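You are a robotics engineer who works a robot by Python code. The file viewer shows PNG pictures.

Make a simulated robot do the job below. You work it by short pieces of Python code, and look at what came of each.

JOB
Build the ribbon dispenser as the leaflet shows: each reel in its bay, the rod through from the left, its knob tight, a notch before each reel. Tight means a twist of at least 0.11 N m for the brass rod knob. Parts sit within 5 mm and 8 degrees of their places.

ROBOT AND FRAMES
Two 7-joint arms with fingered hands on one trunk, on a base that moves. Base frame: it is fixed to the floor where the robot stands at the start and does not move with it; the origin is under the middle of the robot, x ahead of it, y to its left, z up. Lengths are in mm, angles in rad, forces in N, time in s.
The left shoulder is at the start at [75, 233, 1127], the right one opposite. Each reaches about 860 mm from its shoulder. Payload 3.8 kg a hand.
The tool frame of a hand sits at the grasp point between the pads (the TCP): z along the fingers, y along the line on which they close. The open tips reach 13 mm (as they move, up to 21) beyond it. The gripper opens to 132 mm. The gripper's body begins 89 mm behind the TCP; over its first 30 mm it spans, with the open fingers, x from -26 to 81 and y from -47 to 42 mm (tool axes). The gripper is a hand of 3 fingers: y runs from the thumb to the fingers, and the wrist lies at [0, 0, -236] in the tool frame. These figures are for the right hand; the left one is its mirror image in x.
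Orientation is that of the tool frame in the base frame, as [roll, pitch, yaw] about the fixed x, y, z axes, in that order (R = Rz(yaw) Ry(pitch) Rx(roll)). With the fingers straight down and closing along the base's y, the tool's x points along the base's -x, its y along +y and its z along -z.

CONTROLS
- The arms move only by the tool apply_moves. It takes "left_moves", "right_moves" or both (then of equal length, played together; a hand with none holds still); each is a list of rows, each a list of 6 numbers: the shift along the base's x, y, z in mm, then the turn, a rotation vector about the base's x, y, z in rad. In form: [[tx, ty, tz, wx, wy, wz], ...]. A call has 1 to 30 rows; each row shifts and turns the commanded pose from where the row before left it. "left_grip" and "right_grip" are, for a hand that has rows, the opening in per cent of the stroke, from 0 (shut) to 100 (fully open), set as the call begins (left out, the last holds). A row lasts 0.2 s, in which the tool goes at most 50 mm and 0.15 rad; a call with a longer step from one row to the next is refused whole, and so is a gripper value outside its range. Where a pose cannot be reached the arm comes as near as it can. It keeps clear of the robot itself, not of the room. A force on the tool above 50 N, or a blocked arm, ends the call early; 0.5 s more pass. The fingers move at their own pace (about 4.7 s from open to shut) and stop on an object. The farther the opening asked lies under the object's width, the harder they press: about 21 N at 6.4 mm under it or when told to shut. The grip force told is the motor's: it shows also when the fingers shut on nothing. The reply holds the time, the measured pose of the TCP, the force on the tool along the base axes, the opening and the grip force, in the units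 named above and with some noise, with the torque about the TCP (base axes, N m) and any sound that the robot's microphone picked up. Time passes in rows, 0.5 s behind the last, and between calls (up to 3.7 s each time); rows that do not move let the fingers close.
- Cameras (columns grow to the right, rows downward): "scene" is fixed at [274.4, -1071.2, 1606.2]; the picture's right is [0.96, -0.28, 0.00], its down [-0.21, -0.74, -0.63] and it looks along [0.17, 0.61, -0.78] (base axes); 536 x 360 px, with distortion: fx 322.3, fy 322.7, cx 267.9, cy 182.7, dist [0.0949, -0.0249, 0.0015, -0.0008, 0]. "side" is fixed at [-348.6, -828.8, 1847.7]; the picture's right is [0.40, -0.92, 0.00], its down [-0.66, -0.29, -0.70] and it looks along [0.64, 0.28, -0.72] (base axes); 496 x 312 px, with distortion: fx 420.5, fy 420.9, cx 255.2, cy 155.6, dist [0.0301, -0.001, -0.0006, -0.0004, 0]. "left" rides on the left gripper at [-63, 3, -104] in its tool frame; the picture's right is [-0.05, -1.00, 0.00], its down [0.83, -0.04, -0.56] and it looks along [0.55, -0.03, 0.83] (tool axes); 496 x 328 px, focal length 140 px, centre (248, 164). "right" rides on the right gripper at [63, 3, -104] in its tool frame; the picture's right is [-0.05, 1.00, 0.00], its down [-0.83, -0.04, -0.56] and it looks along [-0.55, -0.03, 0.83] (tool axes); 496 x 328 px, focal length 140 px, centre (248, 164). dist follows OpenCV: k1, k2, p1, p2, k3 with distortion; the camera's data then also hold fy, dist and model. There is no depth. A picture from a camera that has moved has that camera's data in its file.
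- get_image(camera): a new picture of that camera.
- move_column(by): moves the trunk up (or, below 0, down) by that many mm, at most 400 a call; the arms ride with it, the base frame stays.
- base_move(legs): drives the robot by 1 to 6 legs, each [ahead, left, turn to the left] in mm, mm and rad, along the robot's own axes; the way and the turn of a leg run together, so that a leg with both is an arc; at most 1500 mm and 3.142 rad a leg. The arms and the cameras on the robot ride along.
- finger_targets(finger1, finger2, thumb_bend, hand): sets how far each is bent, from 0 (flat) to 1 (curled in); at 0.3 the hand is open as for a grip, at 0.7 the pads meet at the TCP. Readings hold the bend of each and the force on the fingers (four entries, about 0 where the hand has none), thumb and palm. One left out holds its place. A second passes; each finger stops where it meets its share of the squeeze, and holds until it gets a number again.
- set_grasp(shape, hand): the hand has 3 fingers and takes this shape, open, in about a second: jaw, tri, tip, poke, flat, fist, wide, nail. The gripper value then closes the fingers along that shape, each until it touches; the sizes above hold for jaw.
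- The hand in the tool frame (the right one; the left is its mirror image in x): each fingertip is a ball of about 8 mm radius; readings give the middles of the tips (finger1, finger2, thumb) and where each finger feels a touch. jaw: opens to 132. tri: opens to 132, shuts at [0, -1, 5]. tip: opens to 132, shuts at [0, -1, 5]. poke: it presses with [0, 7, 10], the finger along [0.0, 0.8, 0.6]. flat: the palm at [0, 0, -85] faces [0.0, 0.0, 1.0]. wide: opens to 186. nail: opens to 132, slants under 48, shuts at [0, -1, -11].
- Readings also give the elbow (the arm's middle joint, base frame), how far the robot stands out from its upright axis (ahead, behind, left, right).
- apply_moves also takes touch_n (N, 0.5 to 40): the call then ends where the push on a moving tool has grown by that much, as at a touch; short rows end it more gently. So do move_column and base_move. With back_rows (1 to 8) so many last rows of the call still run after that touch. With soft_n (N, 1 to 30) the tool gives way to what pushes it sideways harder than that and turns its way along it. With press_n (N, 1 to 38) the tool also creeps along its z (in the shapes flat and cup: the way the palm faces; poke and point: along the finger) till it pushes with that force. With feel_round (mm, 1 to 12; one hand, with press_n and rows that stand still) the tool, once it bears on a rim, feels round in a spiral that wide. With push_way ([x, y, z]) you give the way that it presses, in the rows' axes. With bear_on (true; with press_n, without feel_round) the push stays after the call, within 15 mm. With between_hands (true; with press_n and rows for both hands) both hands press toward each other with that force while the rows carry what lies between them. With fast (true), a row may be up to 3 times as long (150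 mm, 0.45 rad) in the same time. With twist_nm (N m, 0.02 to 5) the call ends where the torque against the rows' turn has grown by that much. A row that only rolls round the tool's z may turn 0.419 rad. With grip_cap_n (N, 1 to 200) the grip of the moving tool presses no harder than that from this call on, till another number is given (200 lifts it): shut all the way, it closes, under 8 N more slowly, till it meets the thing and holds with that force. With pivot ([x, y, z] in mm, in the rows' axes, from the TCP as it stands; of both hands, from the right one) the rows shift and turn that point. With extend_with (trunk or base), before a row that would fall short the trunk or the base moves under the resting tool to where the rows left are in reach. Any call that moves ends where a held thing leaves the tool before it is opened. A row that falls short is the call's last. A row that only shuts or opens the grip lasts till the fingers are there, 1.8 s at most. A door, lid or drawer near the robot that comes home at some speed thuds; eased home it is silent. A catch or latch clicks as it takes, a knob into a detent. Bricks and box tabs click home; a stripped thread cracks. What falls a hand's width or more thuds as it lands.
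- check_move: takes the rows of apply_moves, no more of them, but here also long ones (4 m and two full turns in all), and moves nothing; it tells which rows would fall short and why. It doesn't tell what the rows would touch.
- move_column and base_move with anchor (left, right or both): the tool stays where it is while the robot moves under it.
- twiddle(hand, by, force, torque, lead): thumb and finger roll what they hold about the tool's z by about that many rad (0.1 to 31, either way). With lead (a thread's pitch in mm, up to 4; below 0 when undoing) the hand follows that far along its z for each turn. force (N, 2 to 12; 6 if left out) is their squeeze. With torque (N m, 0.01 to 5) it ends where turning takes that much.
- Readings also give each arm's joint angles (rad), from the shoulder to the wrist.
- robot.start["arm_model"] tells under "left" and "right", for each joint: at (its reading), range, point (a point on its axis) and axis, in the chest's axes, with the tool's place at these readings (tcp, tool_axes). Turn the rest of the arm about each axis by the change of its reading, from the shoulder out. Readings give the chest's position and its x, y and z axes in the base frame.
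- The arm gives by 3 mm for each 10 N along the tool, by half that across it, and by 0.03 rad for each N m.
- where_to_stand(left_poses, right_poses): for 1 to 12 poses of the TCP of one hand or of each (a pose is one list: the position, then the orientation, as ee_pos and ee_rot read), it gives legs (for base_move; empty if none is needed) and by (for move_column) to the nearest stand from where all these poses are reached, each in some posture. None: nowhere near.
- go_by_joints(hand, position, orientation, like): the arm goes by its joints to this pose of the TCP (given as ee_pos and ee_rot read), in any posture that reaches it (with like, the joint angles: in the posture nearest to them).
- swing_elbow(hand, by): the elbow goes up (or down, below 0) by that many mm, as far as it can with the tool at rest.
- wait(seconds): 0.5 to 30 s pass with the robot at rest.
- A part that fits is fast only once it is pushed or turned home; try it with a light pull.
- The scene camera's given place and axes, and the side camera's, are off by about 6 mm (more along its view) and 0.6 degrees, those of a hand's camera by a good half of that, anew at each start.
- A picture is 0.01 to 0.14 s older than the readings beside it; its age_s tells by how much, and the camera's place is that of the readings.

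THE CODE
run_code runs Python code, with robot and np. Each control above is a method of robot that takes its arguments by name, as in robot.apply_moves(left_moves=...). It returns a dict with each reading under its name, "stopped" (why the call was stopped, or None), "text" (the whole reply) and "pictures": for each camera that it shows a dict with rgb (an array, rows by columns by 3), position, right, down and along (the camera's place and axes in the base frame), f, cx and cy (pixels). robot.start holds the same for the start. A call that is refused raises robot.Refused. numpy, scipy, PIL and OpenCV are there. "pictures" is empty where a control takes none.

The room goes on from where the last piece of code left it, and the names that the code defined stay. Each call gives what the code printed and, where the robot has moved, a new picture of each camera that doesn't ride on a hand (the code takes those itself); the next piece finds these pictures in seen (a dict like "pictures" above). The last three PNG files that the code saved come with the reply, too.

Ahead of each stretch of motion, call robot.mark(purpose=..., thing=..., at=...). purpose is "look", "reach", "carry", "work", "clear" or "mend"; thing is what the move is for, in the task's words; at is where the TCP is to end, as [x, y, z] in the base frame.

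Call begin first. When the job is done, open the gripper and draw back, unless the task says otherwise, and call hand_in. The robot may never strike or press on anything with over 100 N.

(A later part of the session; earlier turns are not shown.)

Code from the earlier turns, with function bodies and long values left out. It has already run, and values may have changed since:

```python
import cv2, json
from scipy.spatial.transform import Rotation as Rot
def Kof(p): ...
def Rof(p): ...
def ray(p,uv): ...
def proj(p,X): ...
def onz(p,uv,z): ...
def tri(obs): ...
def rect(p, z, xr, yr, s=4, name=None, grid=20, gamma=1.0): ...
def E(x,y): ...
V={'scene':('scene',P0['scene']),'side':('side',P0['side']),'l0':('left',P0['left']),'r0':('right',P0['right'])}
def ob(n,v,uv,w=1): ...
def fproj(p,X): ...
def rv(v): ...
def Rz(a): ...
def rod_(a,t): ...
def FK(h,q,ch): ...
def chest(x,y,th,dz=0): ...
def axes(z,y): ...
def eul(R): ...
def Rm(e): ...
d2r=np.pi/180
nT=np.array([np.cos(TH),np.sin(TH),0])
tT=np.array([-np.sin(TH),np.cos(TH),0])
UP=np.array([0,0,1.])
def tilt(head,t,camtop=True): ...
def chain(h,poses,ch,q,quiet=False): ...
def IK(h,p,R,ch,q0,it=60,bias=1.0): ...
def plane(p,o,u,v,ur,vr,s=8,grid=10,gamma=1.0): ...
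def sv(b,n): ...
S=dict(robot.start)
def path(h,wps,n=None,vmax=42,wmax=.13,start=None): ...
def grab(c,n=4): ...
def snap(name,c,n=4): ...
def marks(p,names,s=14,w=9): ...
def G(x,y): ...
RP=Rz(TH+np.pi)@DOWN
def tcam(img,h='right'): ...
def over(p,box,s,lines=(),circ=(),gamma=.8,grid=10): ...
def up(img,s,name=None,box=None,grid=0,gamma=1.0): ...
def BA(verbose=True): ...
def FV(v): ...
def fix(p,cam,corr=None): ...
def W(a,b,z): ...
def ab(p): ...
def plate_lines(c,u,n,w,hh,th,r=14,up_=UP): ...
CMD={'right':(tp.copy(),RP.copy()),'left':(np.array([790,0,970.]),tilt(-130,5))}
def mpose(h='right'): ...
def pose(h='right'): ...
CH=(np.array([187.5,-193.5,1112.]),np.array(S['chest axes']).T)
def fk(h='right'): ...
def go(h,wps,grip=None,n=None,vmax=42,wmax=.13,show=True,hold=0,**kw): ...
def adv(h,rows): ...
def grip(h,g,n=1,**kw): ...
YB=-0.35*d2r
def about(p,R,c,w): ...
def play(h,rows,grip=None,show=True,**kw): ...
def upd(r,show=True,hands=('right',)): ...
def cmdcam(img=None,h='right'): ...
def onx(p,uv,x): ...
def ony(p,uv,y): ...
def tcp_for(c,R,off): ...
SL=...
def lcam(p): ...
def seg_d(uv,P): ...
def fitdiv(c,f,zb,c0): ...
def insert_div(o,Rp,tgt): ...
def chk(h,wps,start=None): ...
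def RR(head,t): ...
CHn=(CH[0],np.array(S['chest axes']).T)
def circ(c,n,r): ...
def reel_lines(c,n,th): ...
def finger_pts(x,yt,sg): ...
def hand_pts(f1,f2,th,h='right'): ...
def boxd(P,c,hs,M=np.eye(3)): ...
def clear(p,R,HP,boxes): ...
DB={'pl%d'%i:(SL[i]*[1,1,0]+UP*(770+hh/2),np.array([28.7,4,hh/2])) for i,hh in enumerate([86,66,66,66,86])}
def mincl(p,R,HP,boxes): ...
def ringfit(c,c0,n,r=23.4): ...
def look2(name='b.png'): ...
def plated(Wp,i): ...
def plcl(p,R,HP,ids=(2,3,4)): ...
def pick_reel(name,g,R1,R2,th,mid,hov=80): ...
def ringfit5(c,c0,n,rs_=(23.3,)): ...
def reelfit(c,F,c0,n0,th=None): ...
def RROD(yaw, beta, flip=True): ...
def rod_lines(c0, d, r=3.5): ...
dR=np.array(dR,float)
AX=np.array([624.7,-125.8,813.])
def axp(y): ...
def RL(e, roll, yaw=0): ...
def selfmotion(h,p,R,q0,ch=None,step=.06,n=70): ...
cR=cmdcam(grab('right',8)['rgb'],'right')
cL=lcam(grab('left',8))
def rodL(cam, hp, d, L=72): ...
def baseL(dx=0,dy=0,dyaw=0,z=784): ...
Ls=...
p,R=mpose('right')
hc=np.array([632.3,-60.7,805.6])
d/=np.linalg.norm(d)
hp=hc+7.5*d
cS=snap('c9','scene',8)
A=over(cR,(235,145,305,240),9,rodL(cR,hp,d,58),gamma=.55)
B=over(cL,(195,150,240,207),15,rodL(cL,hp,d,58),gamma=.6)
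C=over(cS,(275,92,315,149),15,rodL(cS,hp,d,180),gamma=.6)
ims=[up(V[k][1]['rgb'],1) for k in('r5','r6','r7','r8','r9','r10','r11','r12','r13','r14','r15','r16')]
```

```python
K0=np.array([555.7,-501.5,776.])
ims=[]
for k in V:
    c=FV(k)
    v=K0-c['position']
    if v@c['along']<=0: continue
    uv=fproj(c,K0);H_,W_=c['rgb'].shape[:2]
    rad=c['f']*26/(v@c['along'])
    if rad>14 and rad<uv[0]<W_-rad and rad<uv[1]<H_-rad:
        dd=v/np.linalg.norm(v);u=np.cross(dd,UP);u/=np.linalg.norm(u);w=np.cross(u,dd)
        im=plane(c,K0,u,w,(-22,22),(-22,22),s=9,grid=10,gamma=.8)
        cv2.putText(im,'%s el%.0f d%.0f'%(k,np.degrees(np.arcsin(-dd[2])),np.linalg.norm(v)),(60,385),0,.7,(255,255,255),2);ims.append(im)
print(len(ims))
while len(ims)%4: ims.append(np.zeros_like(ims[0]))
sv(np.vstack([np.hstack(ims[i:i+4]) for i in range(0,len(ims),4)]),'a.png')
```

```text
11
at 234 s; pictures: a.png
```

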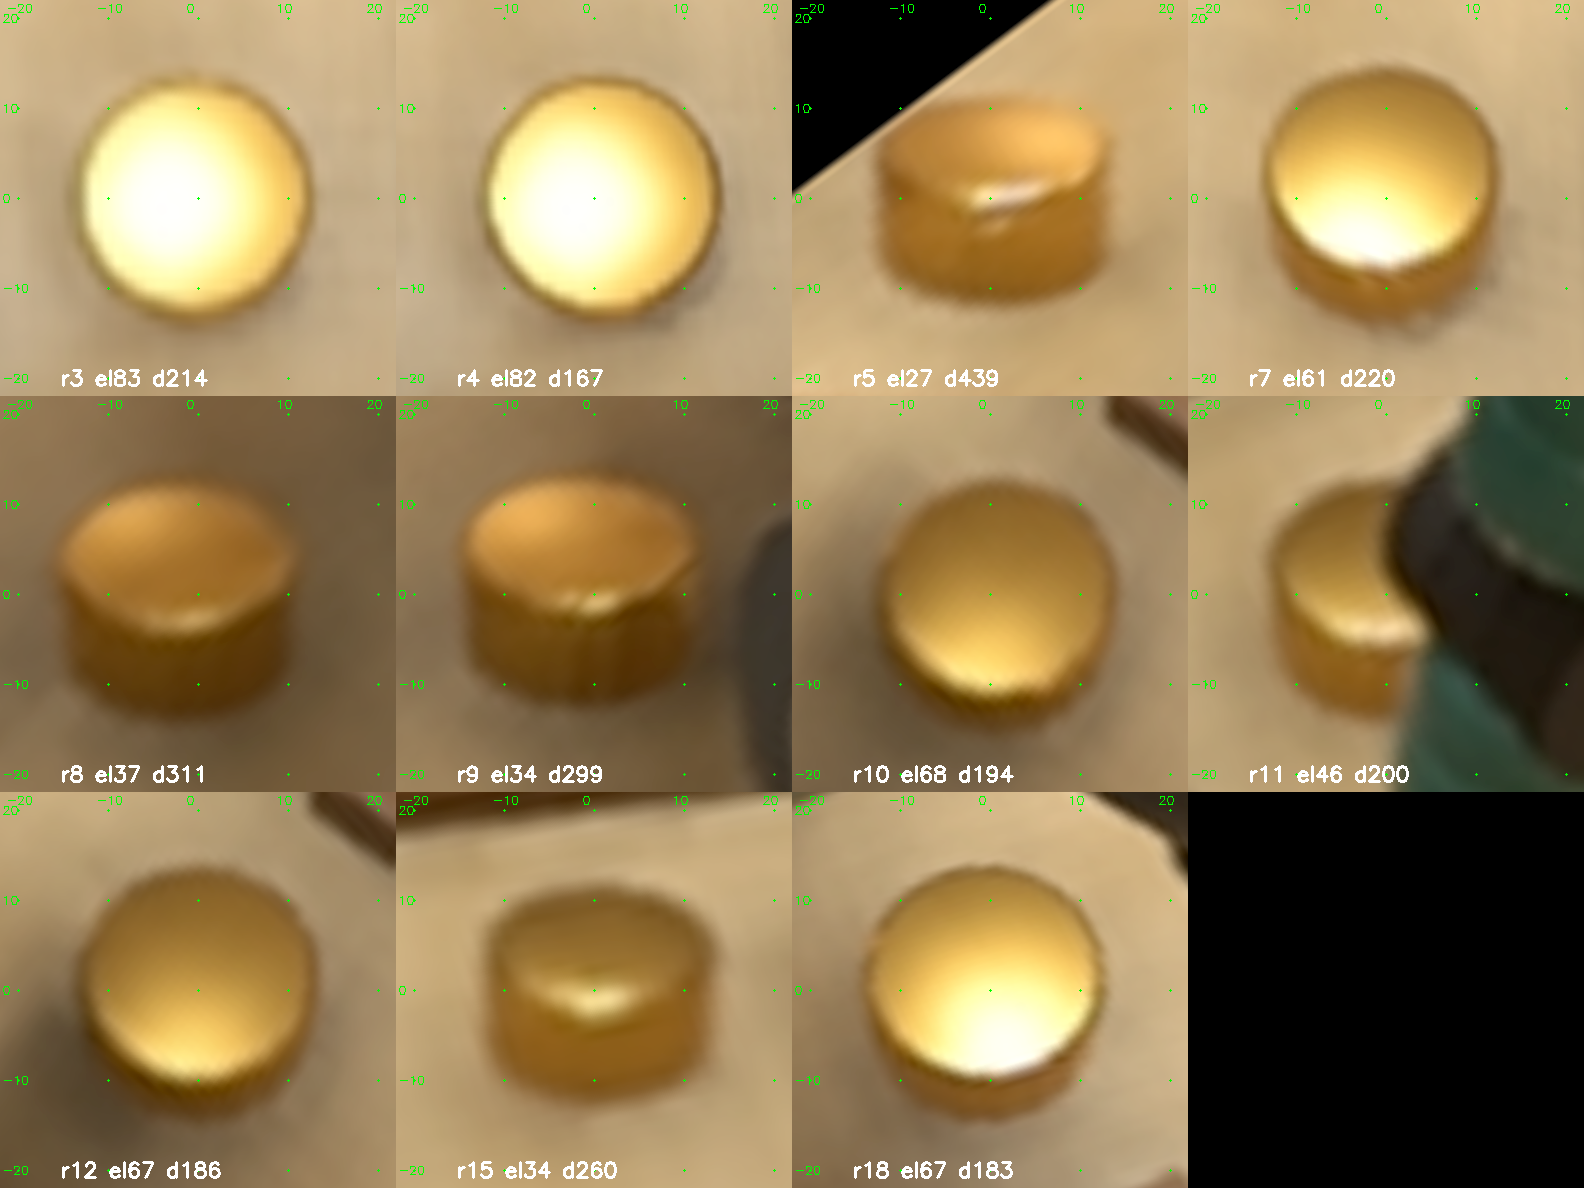

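```python
B0=np.array([163.5,-183.8,0])
def chest(da,db,dth,dz=0):
    Q=Rz(dth);return (Q@(CHn[0]-B0)+B0+nT*da+tT*db+UP*dz,Q@CHn[1])
def RK(roll,alpha=0,tdir=0,yaw=None):
    # right hand pointing along +y; roll about +y (0: camera on top); wrist leaning by alpha toward direction tdir (0 up, 90 +x)
    R0=tilt(90,90,True)
    R=rv([0,roll*d2r,0])@R0
    ax=rv([0,tdir*d2r,0])@np.array([-1,0,0.])
    return Rz(YB if yaw is None else yaw)@rv(ax*alpha*d2r)@R
print(RK(0,10,0).round(2))
def segd(p,q,a,b):
    s=np.linspace(0,1,30)[:,None];A=p+(q-p)*s;B=a+(b-a)*s;return np.linalg.norm(A[:,None]-B[None],axis=2).min()
HA,HB=W(-75,445,1030),W(-200,445,1030)
qR0=np.array([1.2,1.2,-1.5,1.5,0.3,1.0,1.5])
for da,db,dth,dz in[(0,0,0,0),(0,-100,0,0),(0,-100,.2,0),(0,-140,.2,0),(0,-140,.3,0),(0,-100,.1,-60)]:
    ch=chest(da,db,dth,dz);print('--',da,db,dth,dz)
    for y in(-25,-112):
        q,e,er,ps=IK('left',axp(y),RL(4,0),ch,[1.4,1.4,-1.9,1.6,.6,1.1,2],120,bias=0)
        print(' L',y,'err %.0f'%(e+300*er),q.round(2),'elb',ab(ps[3]),'handle dist %.0f'%segd(ps[3],ps[5],HA,HB))
    for roll in(-38,16):
        q,e,er,ps=IK('right',axp(-310),RK(roll,9,roll+35),ch,qR0,150)
        print(' R',roll,'err %.0f'%(e+300*er),q.round(2),'elb',ab(ps[3]),'wr',ab(ps[5]))
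```

```text
[[ 0.    1.    0.01]
 [ 0.17 -0.01  0.98]
 [ 0.98  0.   -0.17]]
-- 0 0 0 0
 L -25 err 0 [ 0.93  1.55 -1.5   1.62  0.47  1.16  2.06] elb [-190.3  450.1 1080. ] handle dist 3
 L -112 err 0 [ 1.05  1.45 -1.53  1.75  0.54  0.93  2.  ] elb [-159.9  439.6 1063.6] handle dist 17
 R -38 err 0 [ 1.33  0.78 -1.29  1.22 -0.25  1.06  2.1 ] elb [  59.8 -451.8  976.2] wr [ 256.  -264.7  850. ]
 R 16 err 0 [ 1.61  0.66 -1.86  0.99  0.28  1.32  2.73] elb [  95.5 -390.6 1023. ] wr [ 284.4 -253.1  836.3]
-- 0 -100 0 0
 L -25 err 0 [ 0.86  1.51 -1.44  1.24  0.41  1.48  2.2 ] elb [-192.4  348.9 1064.2] handle dist 79
 L -112 err 0 [ 1.01  1.49 -1.52  1.47  0.46  1.22  2.14] elb [-172.5  344.4 1070. ] handle dist 99
 R -38 err 0 [ 1.43  0.55 -1.35  1.07 -0.23  0.97  2.12] elb [  77.3 -472.3  970.2] wr [ 256.  -264.7  850. ]
 R 16 err 0 [ 1.64  0.4  -1.85  0.76  0.33  1.28  2.8 ] elb [  92.6 -408.4 1005.4] wr [ 284.4 -253.1  836.3]
-- 0 -100 0.2 0
 L -25 err 0 [ 1.19  1.29 -1.6   1.1   0.31  1.46  2.33] elb [-220.   342.3 1039.4] handle dist 90
 L -112 err 0 [ 1.28  1.26 -1.66  1.33  0.37  1.21  2.28] elb [-200.1  337.4 1046.6] handle dist 106
 R -38 err 0 [ 1.3   0.85 -1.31  1.35 -0.14  0.82  2.05] elb [ 117.5 -495.7  980.1] wr [ 256.  -264.7  850. ]
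 R 16 err 0 [ 1.6   0.75 -1.85  1.14  0.4   1.11  2.66] elb [ 145.5 -433.6 1030.2] wr [ 284.4 -253.1  836.3]
-- 0 -140 0.2 0
 L -25 err 0 [ 1.16  1.22 -1.55  0.86  0.28  1.63  2.39] elb [-210.6  294.4 1020.6] handle dist 127
 L -112 err 0 [ 1.26  1.24 -1.65  1.17  0.35  1.35  2.33] elb [-198.9  295.6 1040.4] handle dist 141
 R -38 err 0 [ 1.35  0.75 -1.33  1.27 -0.13  0.79  2.06] elb [ 123.  -501.   976.2] wr [ 256.  -264.7  850. ]
 R 16 err 0 [ 1.62  0.64 -1.85  1.04  0.42  1.1   2.69] elb [ 143.6 -439.5 1023.1] wr [ 284.4 -253.1  836.3]
-- 0 -140 0.3 0
 L -25 err 0 [ 1.27  1.07 -1.6   0.71  0.25  1.67  2.45] elb [-214.   279.8 1005.5] handle dist 140
 L -112 err 0 [ 1.36  1.1  -1.69  1.06  0.32  1.37  2.38] elb [-206.6  284.4 1029.2] handle dist 152
 R -38 err 0 [ 1.28  0.89 -1.31  1.4  -0.07  0.73  2.  ] elb [ 142.3 -507.5  982.6] wr [ 256.  -264.7  850. ]
 R 16 err 0 [ 1.58  0.8  -1.83  1.19  0.45  1.03  2.63] elb [ 166.6 -446.  1032.2] wr [ 284.4 -253.1  836.3]
-- 0 -100 0.1 -60
 L -25 err 0 [ 1.14  1.57 -1.56  1.36  0.37  1.42  2.33] elb [-225.2  356.2 1040.2] handle dist 80
 L -112 err 0 [ 1.26  1.53 -1.62  1.57  0.41  1.16  2.28] elb [-205.2  351.9 1042.2] handle dist 93
 R -38 err 0 [ 1.43  0.8  -1.3   1.38 -0.21  0.82  2.21] elb [ 106.8 -505.8  945.2] wr [ 256.  -264.7  850. ]
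 R 16 err 0 [ 1.75  0.69 -1.89  1.17  0.43  1.11  2.75] elb [ 132.5 -443.6 1009.9] wr [ 284.4 -253.1  836.3]
at 234 s; pictures: none, as the robot has not moved
```

```python
p,R=pose('right')
print(RP.round(2))
Q=Rz(.15);sh=-110*tT
tgt=np.array([555.7,-501.5,870.])
pre=Q.T@(tgt-sh-B0)+B0;Rpre=Q.T@RP
w=Rot.from_matrix(Rpre@R.T).as_rotvec()
wps=[(p+np.array([-10,6,28]),R),(np.array([590,-90,895]),rv(w*.15)@R),(np.array([570,-300,905]),rv(w*.65)@R),(pre,Rpre)]
print(pre)
if chk('right',wps):
    robot.mark(purpose='reach',thing='brass rod knob',at=tgt.round().tolist())
    r=go('right',wps,grip=28,grip_cap_n=200)
    if not r['stopped']:
        robot.mark(purpose='reach',thing="rod's head and brass rod knob",at=tgt.round().tolist())
        h=-.301+.075
        r=upd(robot.base_move(legs=[[float(sh@[np.cos(h),np.sin(h),0]),float(sh@[-np.sin(h),np.cos(h),0]),.15]]),True,('right','left'))
        print(S['robot x, y, heading'],S['chest axes'])
a=grab('left',4);b=grab('right',4)
sv(np.vstack([up(a['rgb'],2),up(b['rgb'],2)]),'a.png')
```

```text
[[ 0.92 -0.38  0.  ]
 [-0.38 -0.92  0.  ]
 [ 0.    0.   -1.  ]]
[ 560.63 -462.35  870.  ]
every row is in reach
t 238.6 stopped: None {} chest [188.3, -193.5, 1112.4]
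  right [559.2, -463.0, 870.2] fk [ 559.  -463.4  870.6] [-3.141, -0.001, -0.539] F [0.5, -0.3, 0.1] T [-0.01, -0.01, 0.03] w 36.3 g 0.0 
   ff [0.0, 0.1, 0.0, 0.0, 0.1, 0.1] tips [[12.3, 27.0, 4.6], [-11.7, 25.4, 4.8], [0.4, -27.6, 4.0]] q [1.887, 1.114, -1.463, 1.95, -1.497, 1.381, -0.089] elb [366.3, -680.0, 1160.7]
   cmd [ 560.63 -462.35  870.  ]
t 240.5 stopped: None {} chest [146.8, -290.4, 1111.8]
  right [554.6, -502.6, 870.0] fk [ 595.2 -405.1  870.4] [3.141, -0.001, -0.391] F [0.2, -0.4, 0.6] T [0.01, 0.05, 0.01] w 36.3 g 0.2 
   ff [0.1, 0.0, 0.0, 0.0, 0.0, 0.0] tips [[12.3, 27.0, 4.6], [-11.7, 25.4, 4.8], [0.4, -27.6, 4.0]] q [1.887, 1.112, -1.463, 1.948, -1.497, 1.382, -0.089] elb [393.1, -747.2, 1160.4]
  left [714.0, -10.2, 970.2] fk [754.5  86.4 971.5] [-3.141, -0.086, -2.125] F [0.2, -0.6, 0.5] T [-0.01, -0.01, -0.02] w 131.8 g 0.1 
   ff [0.0, 0.0, 0.1, 0.0, 0.0, 0.1] tips [[-12.0, 74.1, 5.4], [12.1, 74.3, 5.6], [-0.6, -74.4, 3.3]] q [1.895, 1.41, -1.361, 1.419, -1.278, 1.607, 0.04] elb [462.7, 150.0, 1187.0]
[118.5, -283.4, -0.153] [[0.914, -0.1375, -0.3817], [0.1488, 0.9889, 0.0002], [0.3774, -0.057, 0.9243]]
at 241 s; pictures: scene, side, a.png
```

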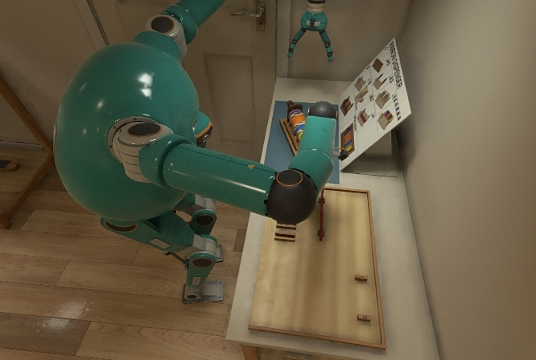

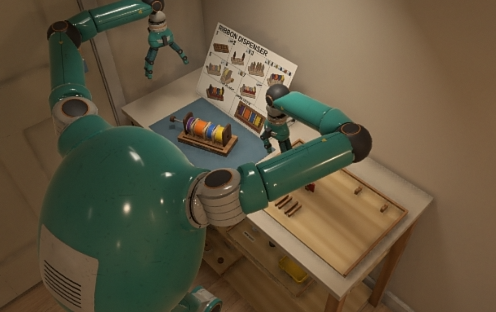

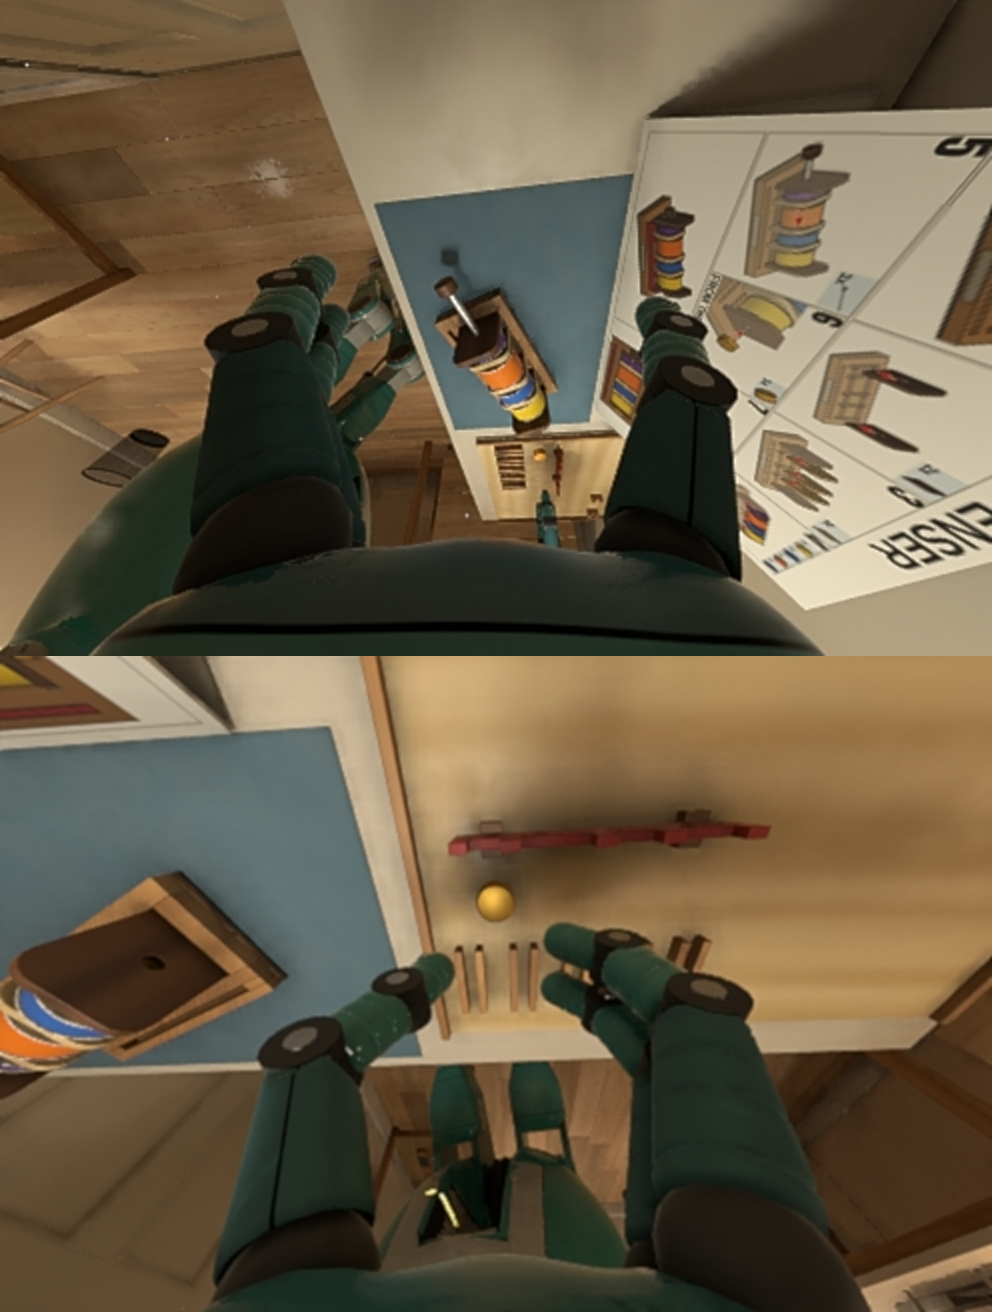

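```python
B1=np.array([118.5,-283.4,0]);dth=-.153+.301;Q=Rz(dth)
newc=Q@(CH[0]-B0)+B1;print(CH[0],newc,S['chest position'],type(CH))
oldCH=CH
try: CH[0]=newc
except TypeError: CH=(newc,np.array(S['chest axes']).T)
CHn=(Q@(CHn[0]-B0)+B1,np.array(S['chest axes']).T)
for h in('left','right'):
    p,R=pose(h);CMD[h]=(Q@(p-B0)+B1,Q@R);print(h,CMD[h][0],mpose(h)[0],fk(h)[0],Rot.from_matrix(CMD[h][1]@mpose(h)[1].T).as_rotvec())
B0=B1
cL=snap('l30','left',8);cR=snap('r30','right',8);cD=snap('s30','side',8);cS=snap('c30','scene',8)
PL=[]
for i,hh in zip(range(5),(72,52,52,52,72)): PL+=plate_lines(SL[i],Rz(YB)@[1,0,0],Rz(YB)@[0,1,0],57.4,hh,8)[:1]
A=over(cD,(160,100,245,165),11,rodL(cD,hp,d,58)+baseL()+PL,gamma=.6)
Bq=over(cL,(205,130,290,220),8,rodL(cL,hp,d,58)+baseL(),gamma=.6)[:715]
sv(np.hstack([A,Bq]),'a.png')
sv(over(cR,(0,95,160,230),8,baseL()+PL[-1:]+[circ(axp(-291),dR,5)],gamma=.6),'b.png')
sv(up(cD['rgb'],14,None,(160,100,245,165),gamma=.7),'c.png')
```

```text
[ 187.5 -193.5 1112. ] [ 143.67 -289.45 1112.  ] [146.8, -290.4, 1111.8] <class 'tuple'>
left [711.05  -9.23 970.  ] [714.  -10.2 970.2] [710.65  -9.57 971.48] [-0.  0.  0.]
right [ 552.36 -500.34  870.  ] [ 554.6 -502.6  870. ] [ 551.4  -501.05  870.41] [ 0.  0. -0.]
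at 241 s; pictures: a.png, b.png, c.png
```

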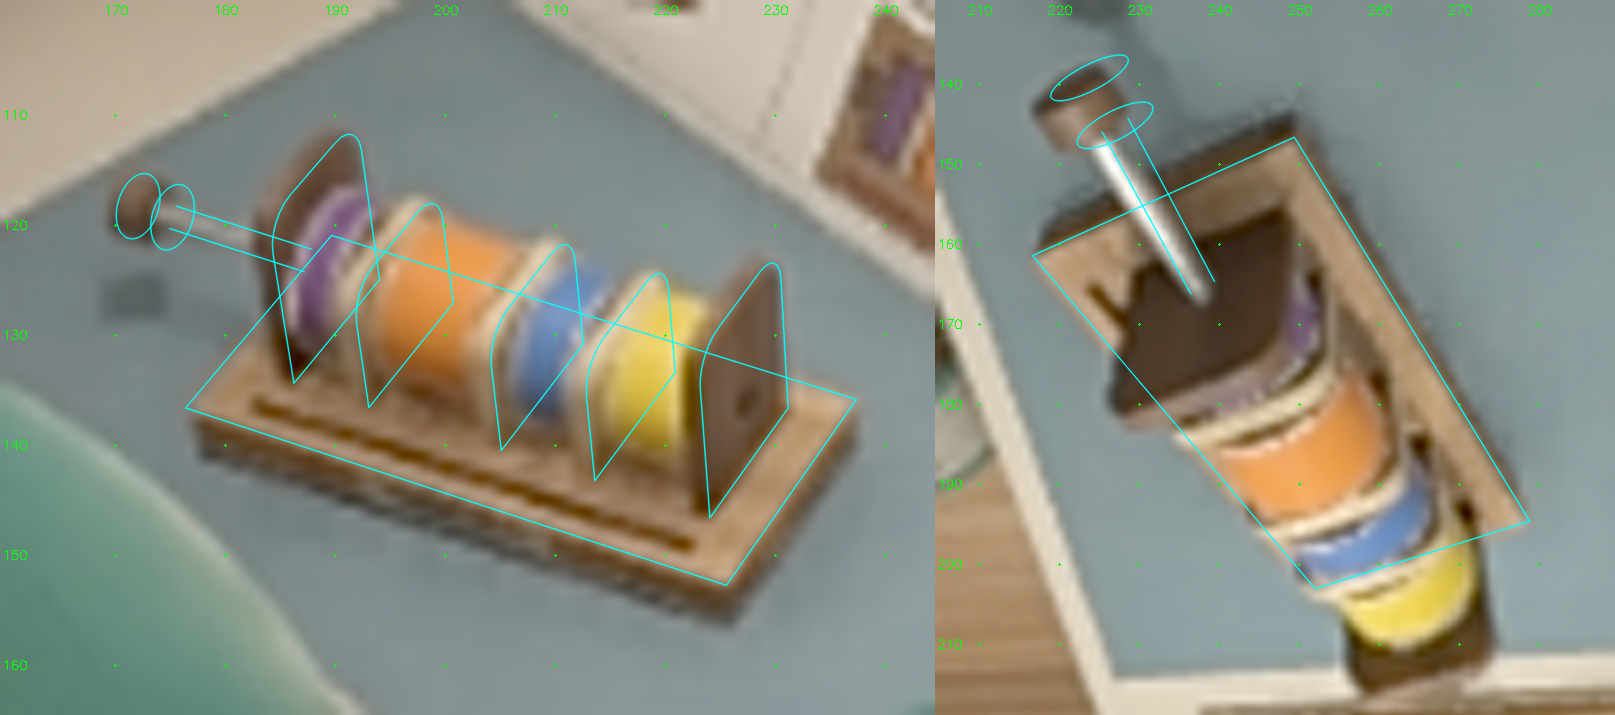

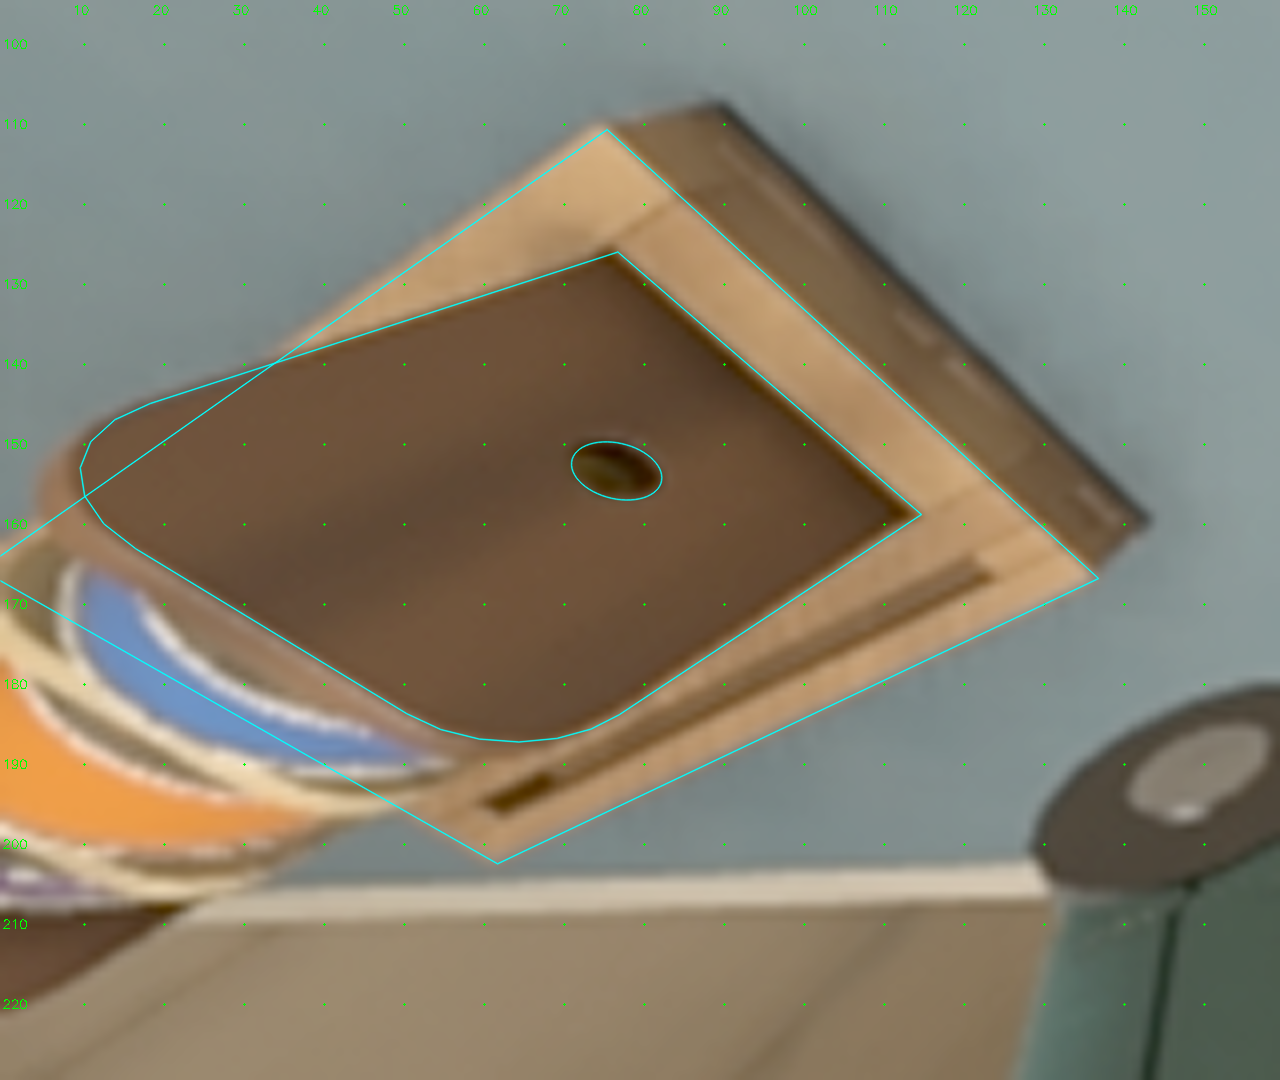

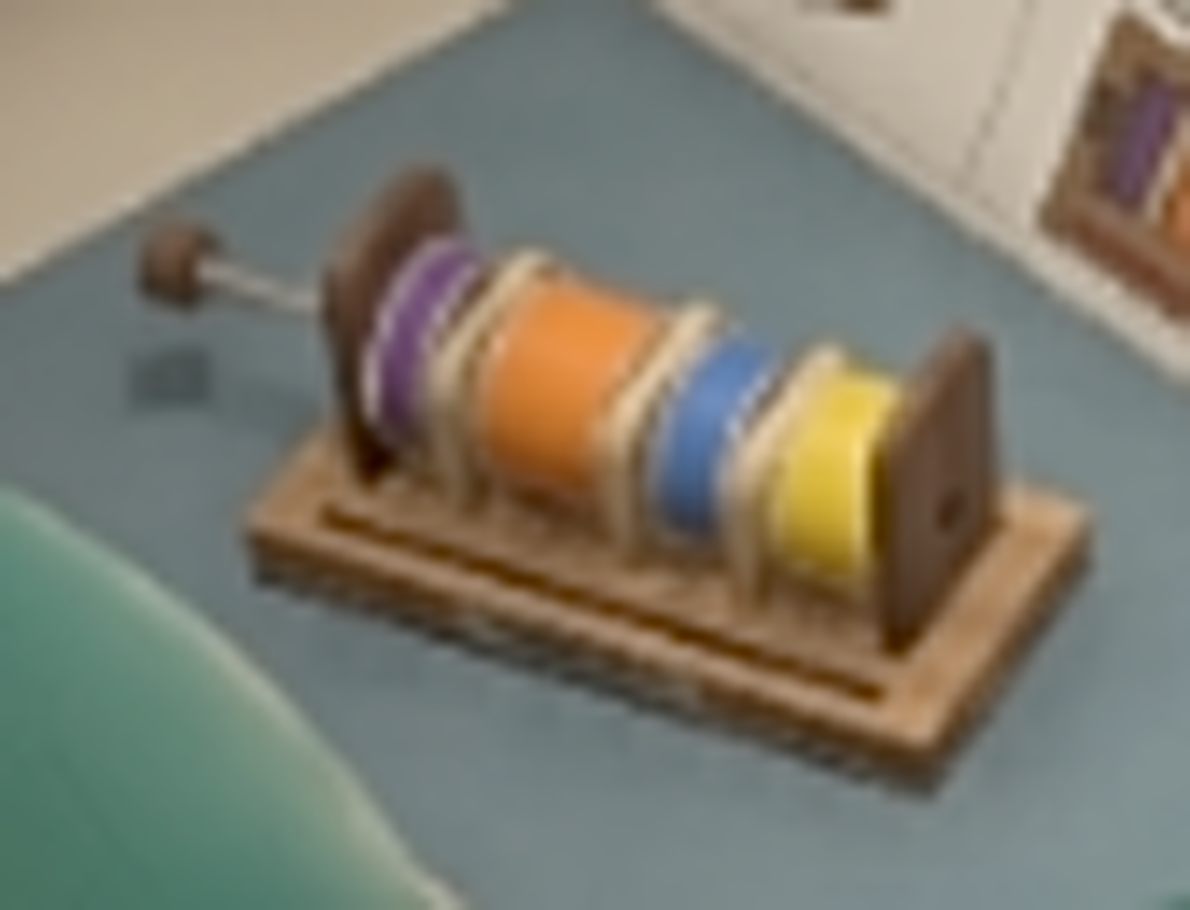

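```python
dd=np.array([2.6,-1.0,0]);CH=(CH[0]+dd,CH[1]);CHn=(CHn[0]+dd,CHn[1]);B0=B0+dd
for h in CMD: CMD[h]=(CMD[h][0]+dd,CMD[h][1])
hc,res=tri([(cL,np.array([222.5,143.2])),(cD,np.array([172.3,118.3]))]);print(hc,res)
qL=np.array(S['left_joint angles'])
RLg=RL(4,0,YB)
pre=tcp_for(hc+np.array([0,7.5+22,0]),RLg,[0,0,5])
qG,e,er,ps=IK('left',pre,RLg,CHn,[1.5,1.3,-1.9,1.3,.5,1.3,2.2],9,bias=0)
qG,e,er,ps=IK('left',pre,RLg,CHn,qG,8,bias=0);print(pre,qG,e,er)
HPL=hand_pts(74,74,74,'left')
for s in np.linspace(0,1,11):
    q=qL+(qG-qL)*s;t,R,ps,_=FK('left',q,CHn)
    Wp=t+HPL[:,:3]@R.T;A_=np.array([ab(x) for x in Wp])
    print('%.1f'%s,t.round(0),'z',R[:,2].round(2),'cam',(-R[:,0]).round(2),'elb',ab(ps[3]),'wr',ab(ps[5]),'hd %.0f'%segd(ps[3],ps[5],HA,HB),'minz %.0f maxa %.0f maxb %.0f'%((Wp[:,2]-HPL[:,3]).min(),(A_[:,0]+HPL[:,3]).max(),(A_[:,1]+HPL[:,3]).max()),mincl(t,R,HPL,DB))
```

```text
[627.7  -58.26 810.3 ] [array([0.2, 0.1]), array([-0.1,  0. ])]
[627.73 -23.78 810.65] [ 1.31  1.3  -1.93  1.06  0.52  1.57  2.2 ] 4.234888353151305e-13 2.5610057300683806e-16
0.0 [713. -11. 971.] z [-0.04 -0.07 -1.  ] cam [ 0.52  0.85 -0.09] elb [-156.3  313.5 1188.4] wr [ 140.7  283.4 1207. ] hd 206 minz 957 maxa 221 maxb 359 ('pl0', 173.7, 15)
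0.1 [682. -22. 936.] z [-0.22 -0.19 -0.96] cam [ 0.25  0.94 -0.24] elb [-154.5  315.4 1175.3] wr [ 143.9  300.9 1162.8] hd 195 minz 912 maxa 197 maxb 353 ('pl0', 134.1, 30)
0.2 [653. -33. 910.] z [-0.36 -0.3  -0.88] cam [-0.07  0.95 -0.3 ] elb [-153.7  317.3 1161.9] wr [ 142.2  318.2 1118.6] hd 174 minz 871 maxa 184 maxb 360 ('pl0', 104.7, 30)
0.3 [629. -44. 891.] z [-0.46 -0.43 -0.78] cam [-0.39  0.88 -0.25] elb [-153.9  319.2 1148.4] wr [ 135.5  335.2 1075. ] hd 153 minz 837 maxa 178 maxb 377 ('pl0', 89.9, 15)
0.4 [611. -53. 878.] z [-0.52 -0.55 -0.65] cam [-0.65  0.75 -0.11] elb [-155.2  320.9 1134.8] wr [ 124.1  351.7 1032.5] hd 132 minz 812 maxa 166 maxb 394 ('pl0', 77.2, 15)
0.5 [600. -60. 868.] z [-0.53 -0.67 -0.52] cam [-0.82  0.57  0.11] elb [-157.5  322.5 1121.2] wr [108.3 367.7 991.7] hd 114 minz 795 maxa 150 maxb 410 ('pl0', 65.8, 15)
0.6 [596. -64. 860.] z [-0.49 -0.77 -0.39] cam [-0.86  0.36  0.36] elb [-160.8  324.  1107.6] wr [ 88.3 383.1 953. ] hd 98 minz 787 maxa 130 maxb 425 ('pl0', 53.7, 15)
0.7 [598. -63. 851.] z [-0.42 -0.86 -0.28] cam [-0.77  0.17  0.61] elb [-165.1  325.4 1094.3] wr [ 64.5 397.7 916.9] hd 89 minz 787 maxa 118 maxb 439 ('pl0', 38.0, 15)
0.8 [606. -56. 840.] z [-0.3  -0.93 -0.19] cam [-0.57  0.02  0.82] elb [-170.4  326.5 1081.1] wr [ 37.5 411.6 883.7] hd 89 minz 791 maxa 133 maxb 453 ('pl0', 35.2, 15)
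0.9 [616. -43. 826.] z [-0.16 -0.98 -0.12] cam [-0.3  -0.06  0.95] elb [-176.7  327.5 1068.3] wr [  7.5 424.5 853.7] hd 91 minz 797 maxa 142 maxb 466 ('pl0', 60.8, 0)
1.0 [628. -24. 811.] z [-0.01 -1.   -0.07] cam [-0.   -0.07  1.  ] elb [-183.9  328.3 1055.9] wr [-24.8 436.7 827.1] hd 94 minz 776 maxa 143 maxb 478 ('base', 76.5, 30)
at 241 s; pictures: none, as the robot has not moved
```

```python
pre=tcp_for(hc+np.array([0,7.5+5,0]),RLg,[0,0,5])
Rs=[FK('left',qL+(qG-qL)*s,CHn)[1] for s in(.3,.6,.8)]
wps=[(np.array([662,-32,912.]),Rs[0]),(np.array([632,-38,862.]),Rs[1]),(np.array([628,-38,832.]),Rs[2]),(pre,RLg)]
rows=path('left',wps);p,R=pose('left');q=qL.copy();HP2=hand_pts(50,50,50,'left')
for i,w in enumerate(rows):
    p=p+np.array(w[:3]);R=rv(w[3:])@R
    q,e,er,ps=IK('left',p,R,CHn,q,8)
    Wp=p+HP2[:,:3]@R.T;A_=np.array([ab(x) for x in Wp])
    if i%3==0 or i==len(rows)-1: print(i,q.round(2),'elb',ab(ps[3]),'hd %.0f'%segd(ps[3],ps[5],HA,HB),'minz %.0f maxa %.0f maxb %.0f'%((Wp[:,2]-HP2[:,3]).min(),(A_[:,0]+HP2[:,3]).max(),(A_[:,1]+HP2[:,3]).max()),mincl(p,R,HP2,DB))
print(len(rows));print(robot.check_move(left_moves=rows)['text'][:300])
```

```text
0 [ 1.89  1.4  -1.37  1.4  -1.26  1.62  0.07] elb [-153.4  312.5 1186.6] hd 205 minz 954 maxa 206 maxb 359 ('pl0', 160.6, 15)
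3 [ 1.85  1.34 -1.39  1.28 -1.11  1.69  0.28] elb [-137.5  307.2 1173.3] hd 199 minz 924 maxa 204 maxb 358 ('pl0', 136.9, 15)
6 [ 1.78  1.3  -1.42  1.16 -0.93  1.74  0.5 ] elb [-129.4  305.6 1154.4] hd 179 minz 893 maxa 209 maxb 376 ('pl0', 115.4, 15)
9 [ 1.69  1.27 -1.44  1.05 -0.75  1.77  0.71] elb [-127.1  306.3 1132.7] hd 154 minz 864 maxa 204 maxb 407 ('pl0', 98.5, 15)
12 [ 1.61  1.23 -1.47  0.95 -0.59  1.81  0.95] elb [-123.5  304.5 1109.7] hd 132 minz 839 maxa 195 maxb 430 ('pl0', 83.0, 15)
15 [ 1.52  1.22 -1.5   0.9  -0.41  1.81  1.21] elb [-130.7  307.5 1087.7] hd 110 minz 819 maxa 173 maxb 451 ('pl0', 68.0, 15)
18 [ 1.42  1.22 -1.52  0.87 -0.23  1.79  1.46] elb [-141.2  310.8 1067. ] hd 95 minz 805 maxa 144 maxb 468 ('pl0', 56.1, 15)
21 [ 1.33  1.22 -1.55  0.86 -0.05  1.75  1.73] elb [-154.4  314.3 1049.3] hd 93 minz 796 maxa 132 maxb 477 ('pl0', 54.4, 15)
24 [ 1.25  1.25 -1.57  0.93  0.12  1.66  1.98] elb [-173.7  321.  1040. ] hd 99 minz 794 maxa 133 maxb 478 ('pl0', 61.7, 0)
27 [ 1.18  1.3  -1.6   1.06  0.29  1.53  2.22] elb [-196.3  329.5 1040.2] hd 100 minz 781 maxa 130 maxb 468 ('base', 56.7, 15)
29 [ 1.16  1.33 -1.61  1.12  0.35  1.46  2.3 ] elb [-205.   333.  1043.5] hd 99 minz 776 maxa 128 maxb 463 ('base', 56.4, 15)
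30
every row is in reach
left fingertips at the last pose, as now bent (base frame): [[702.0, -47.0, 824.0], [702.0, -46.0, 800.0], [553.0, -44.0, 811.0]]
at 241 s; pictures: scene, side
```

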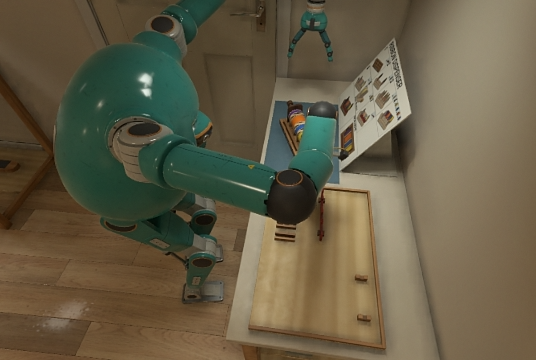

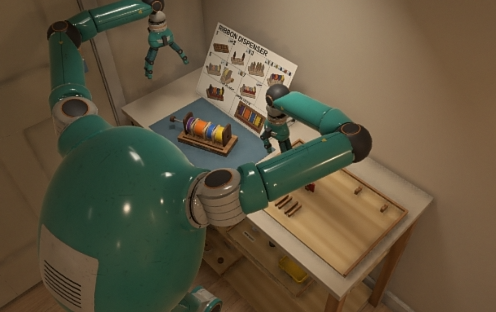

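```python
wps=[(np.array([655,-40,908.]),Rs[0]),(np.array([622,-54,862.]),Rs[1]),(np.array([624,-50,836.]),Rs[2]),(pre,RLg)]
rows=path('left',wps);p,R=pose('left');HP2=hand_pts(28,28,28,'left');mx=0;mn=99
for i,w in enumerate(rows):
    p=p+np.array(w[:3]);R=rv(w[3:])@R
    Wp=p+HP2[:,:3]@R.T;mx=max(mx,(Wp@tT+HP2[:,3]).max())
    v=Wp-hc;dist=np.hypot(np.maximum(np.hypot(v[:,0],v[:,2])-11.5,0),np.maximum(abs(v[:,1])-7.5,0))-HP2[:,3];mn=min(mn,dist.min())
print(len(rows),mx,mn)
if mn>5 and mx<470 and len(rows)<=30 and robot.check_move(left_moves=rows)['text'].startswith('every'):
    robot.mark(purpose='reach',thing="rod's head",at=pre.round().tolist())
    r=play('left',rows,grip=29)
cL=snap('l31','left',6)
sv(up(cL['rgb'],3,gamma=.8),'a.png')
```

```text
30 467.6396996118823 8.330862713286553
t 246.9 stopped: None {} chest [146.8, -290.4, 1112.0]
  left [626.9, -40.4, 810.6] fk [626.4 -40.9 811.6] [-3.101, 1.5, 1.61] F [-0.4, -0.2, -0.2] T [0.0, 0.02, 0.02] w 38.0 g 0.1 
   ff [0.1, 0.0, 0.0, 0.0, 0.1, 0.0] tips [[-12.3, 27.4, 5.0], [12.2, 27.6, 4.5], [-0.8, -27.6, 4.5]] q [1.182, 1.335, -1.656, 1.134, 0.377, 1.463, 2.281] elb [428.5, 183.7, 1047.2]
   cmd [627.73 -40.78 810.65]
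at 247 s; pictures: scene, side, a.png
```

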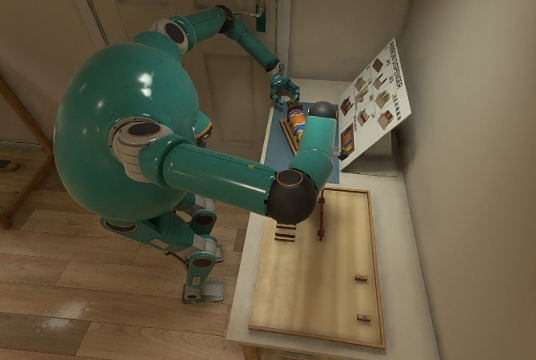

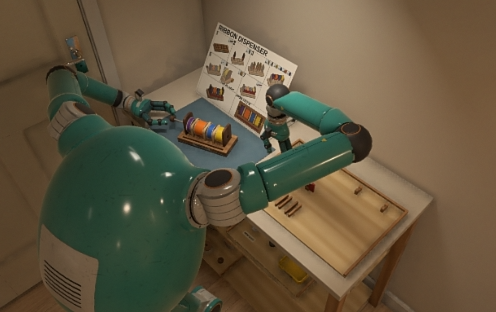

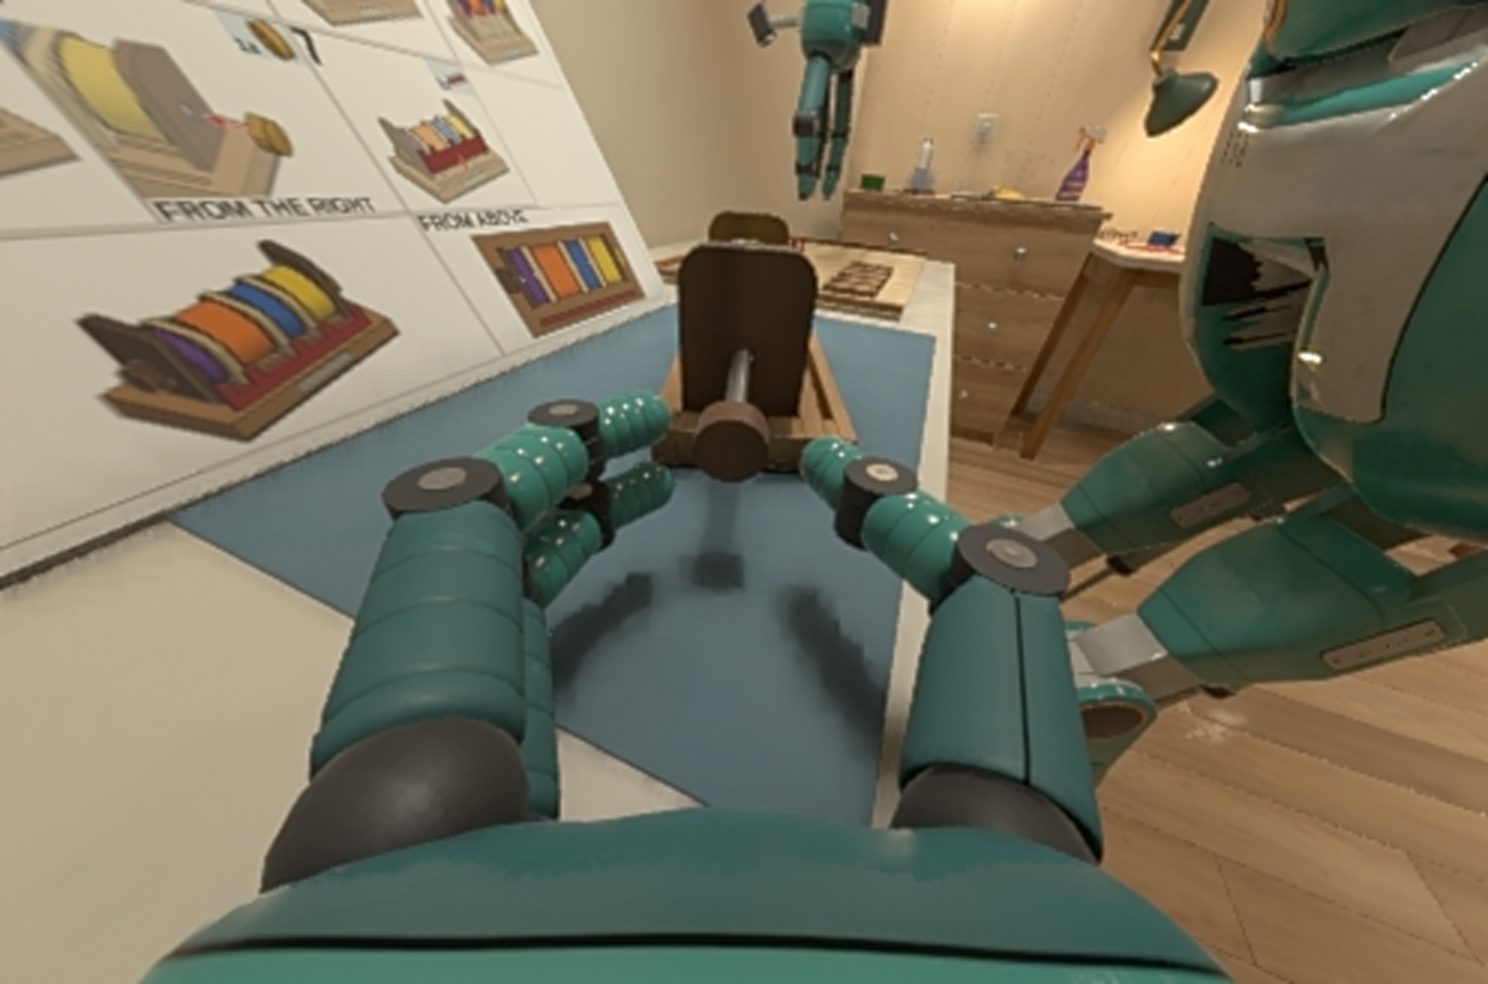

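```python
cD=snap('s31','side',8);cS=snap('c31','scene',8);cR=snap('r31','right',6)
pm=np.array([626.8,-40.6,810.9]);Rl=mpose('left')[1]
tips=[(pm+Rl@np.array(t),8) for t in S['left_fingertips']]
d=np.array([625.8,-127,812])-hc;d/=np.linalg.norm(d);hp=hc+7.5*d
PLf=plate_lines(SL[0],Rz(YB)@[1,0,0],Rz(YB)@[0,1,0],57.4,72,8)[1:]
A=over(cL,(190,65,300,180),8,rodL(cL,hp,d,60)+baseL()+PLf+[circ(AX,dR,5)],tips,gamma=.55)
Bq=over(cD,(140,95,200,141),20,rodL(cD,hp,d,60)+baseL()+PLf,tips,gamma=.6)
sv(A,'a.png');sv(Bq,'b.png')
print(tri([(cL,np.array([243.3,146.5])),(FV('l30'),np.array([222.5,143.2]))]),cL['position'])
```

```text
(array([628.31, -57.62, 810.13]), [array([ 0.8, -0.5]), array([ 0.2, -0.3])]) [629.34  59.37 879.66]
at 247 s; pictures: a.png, b.png
```

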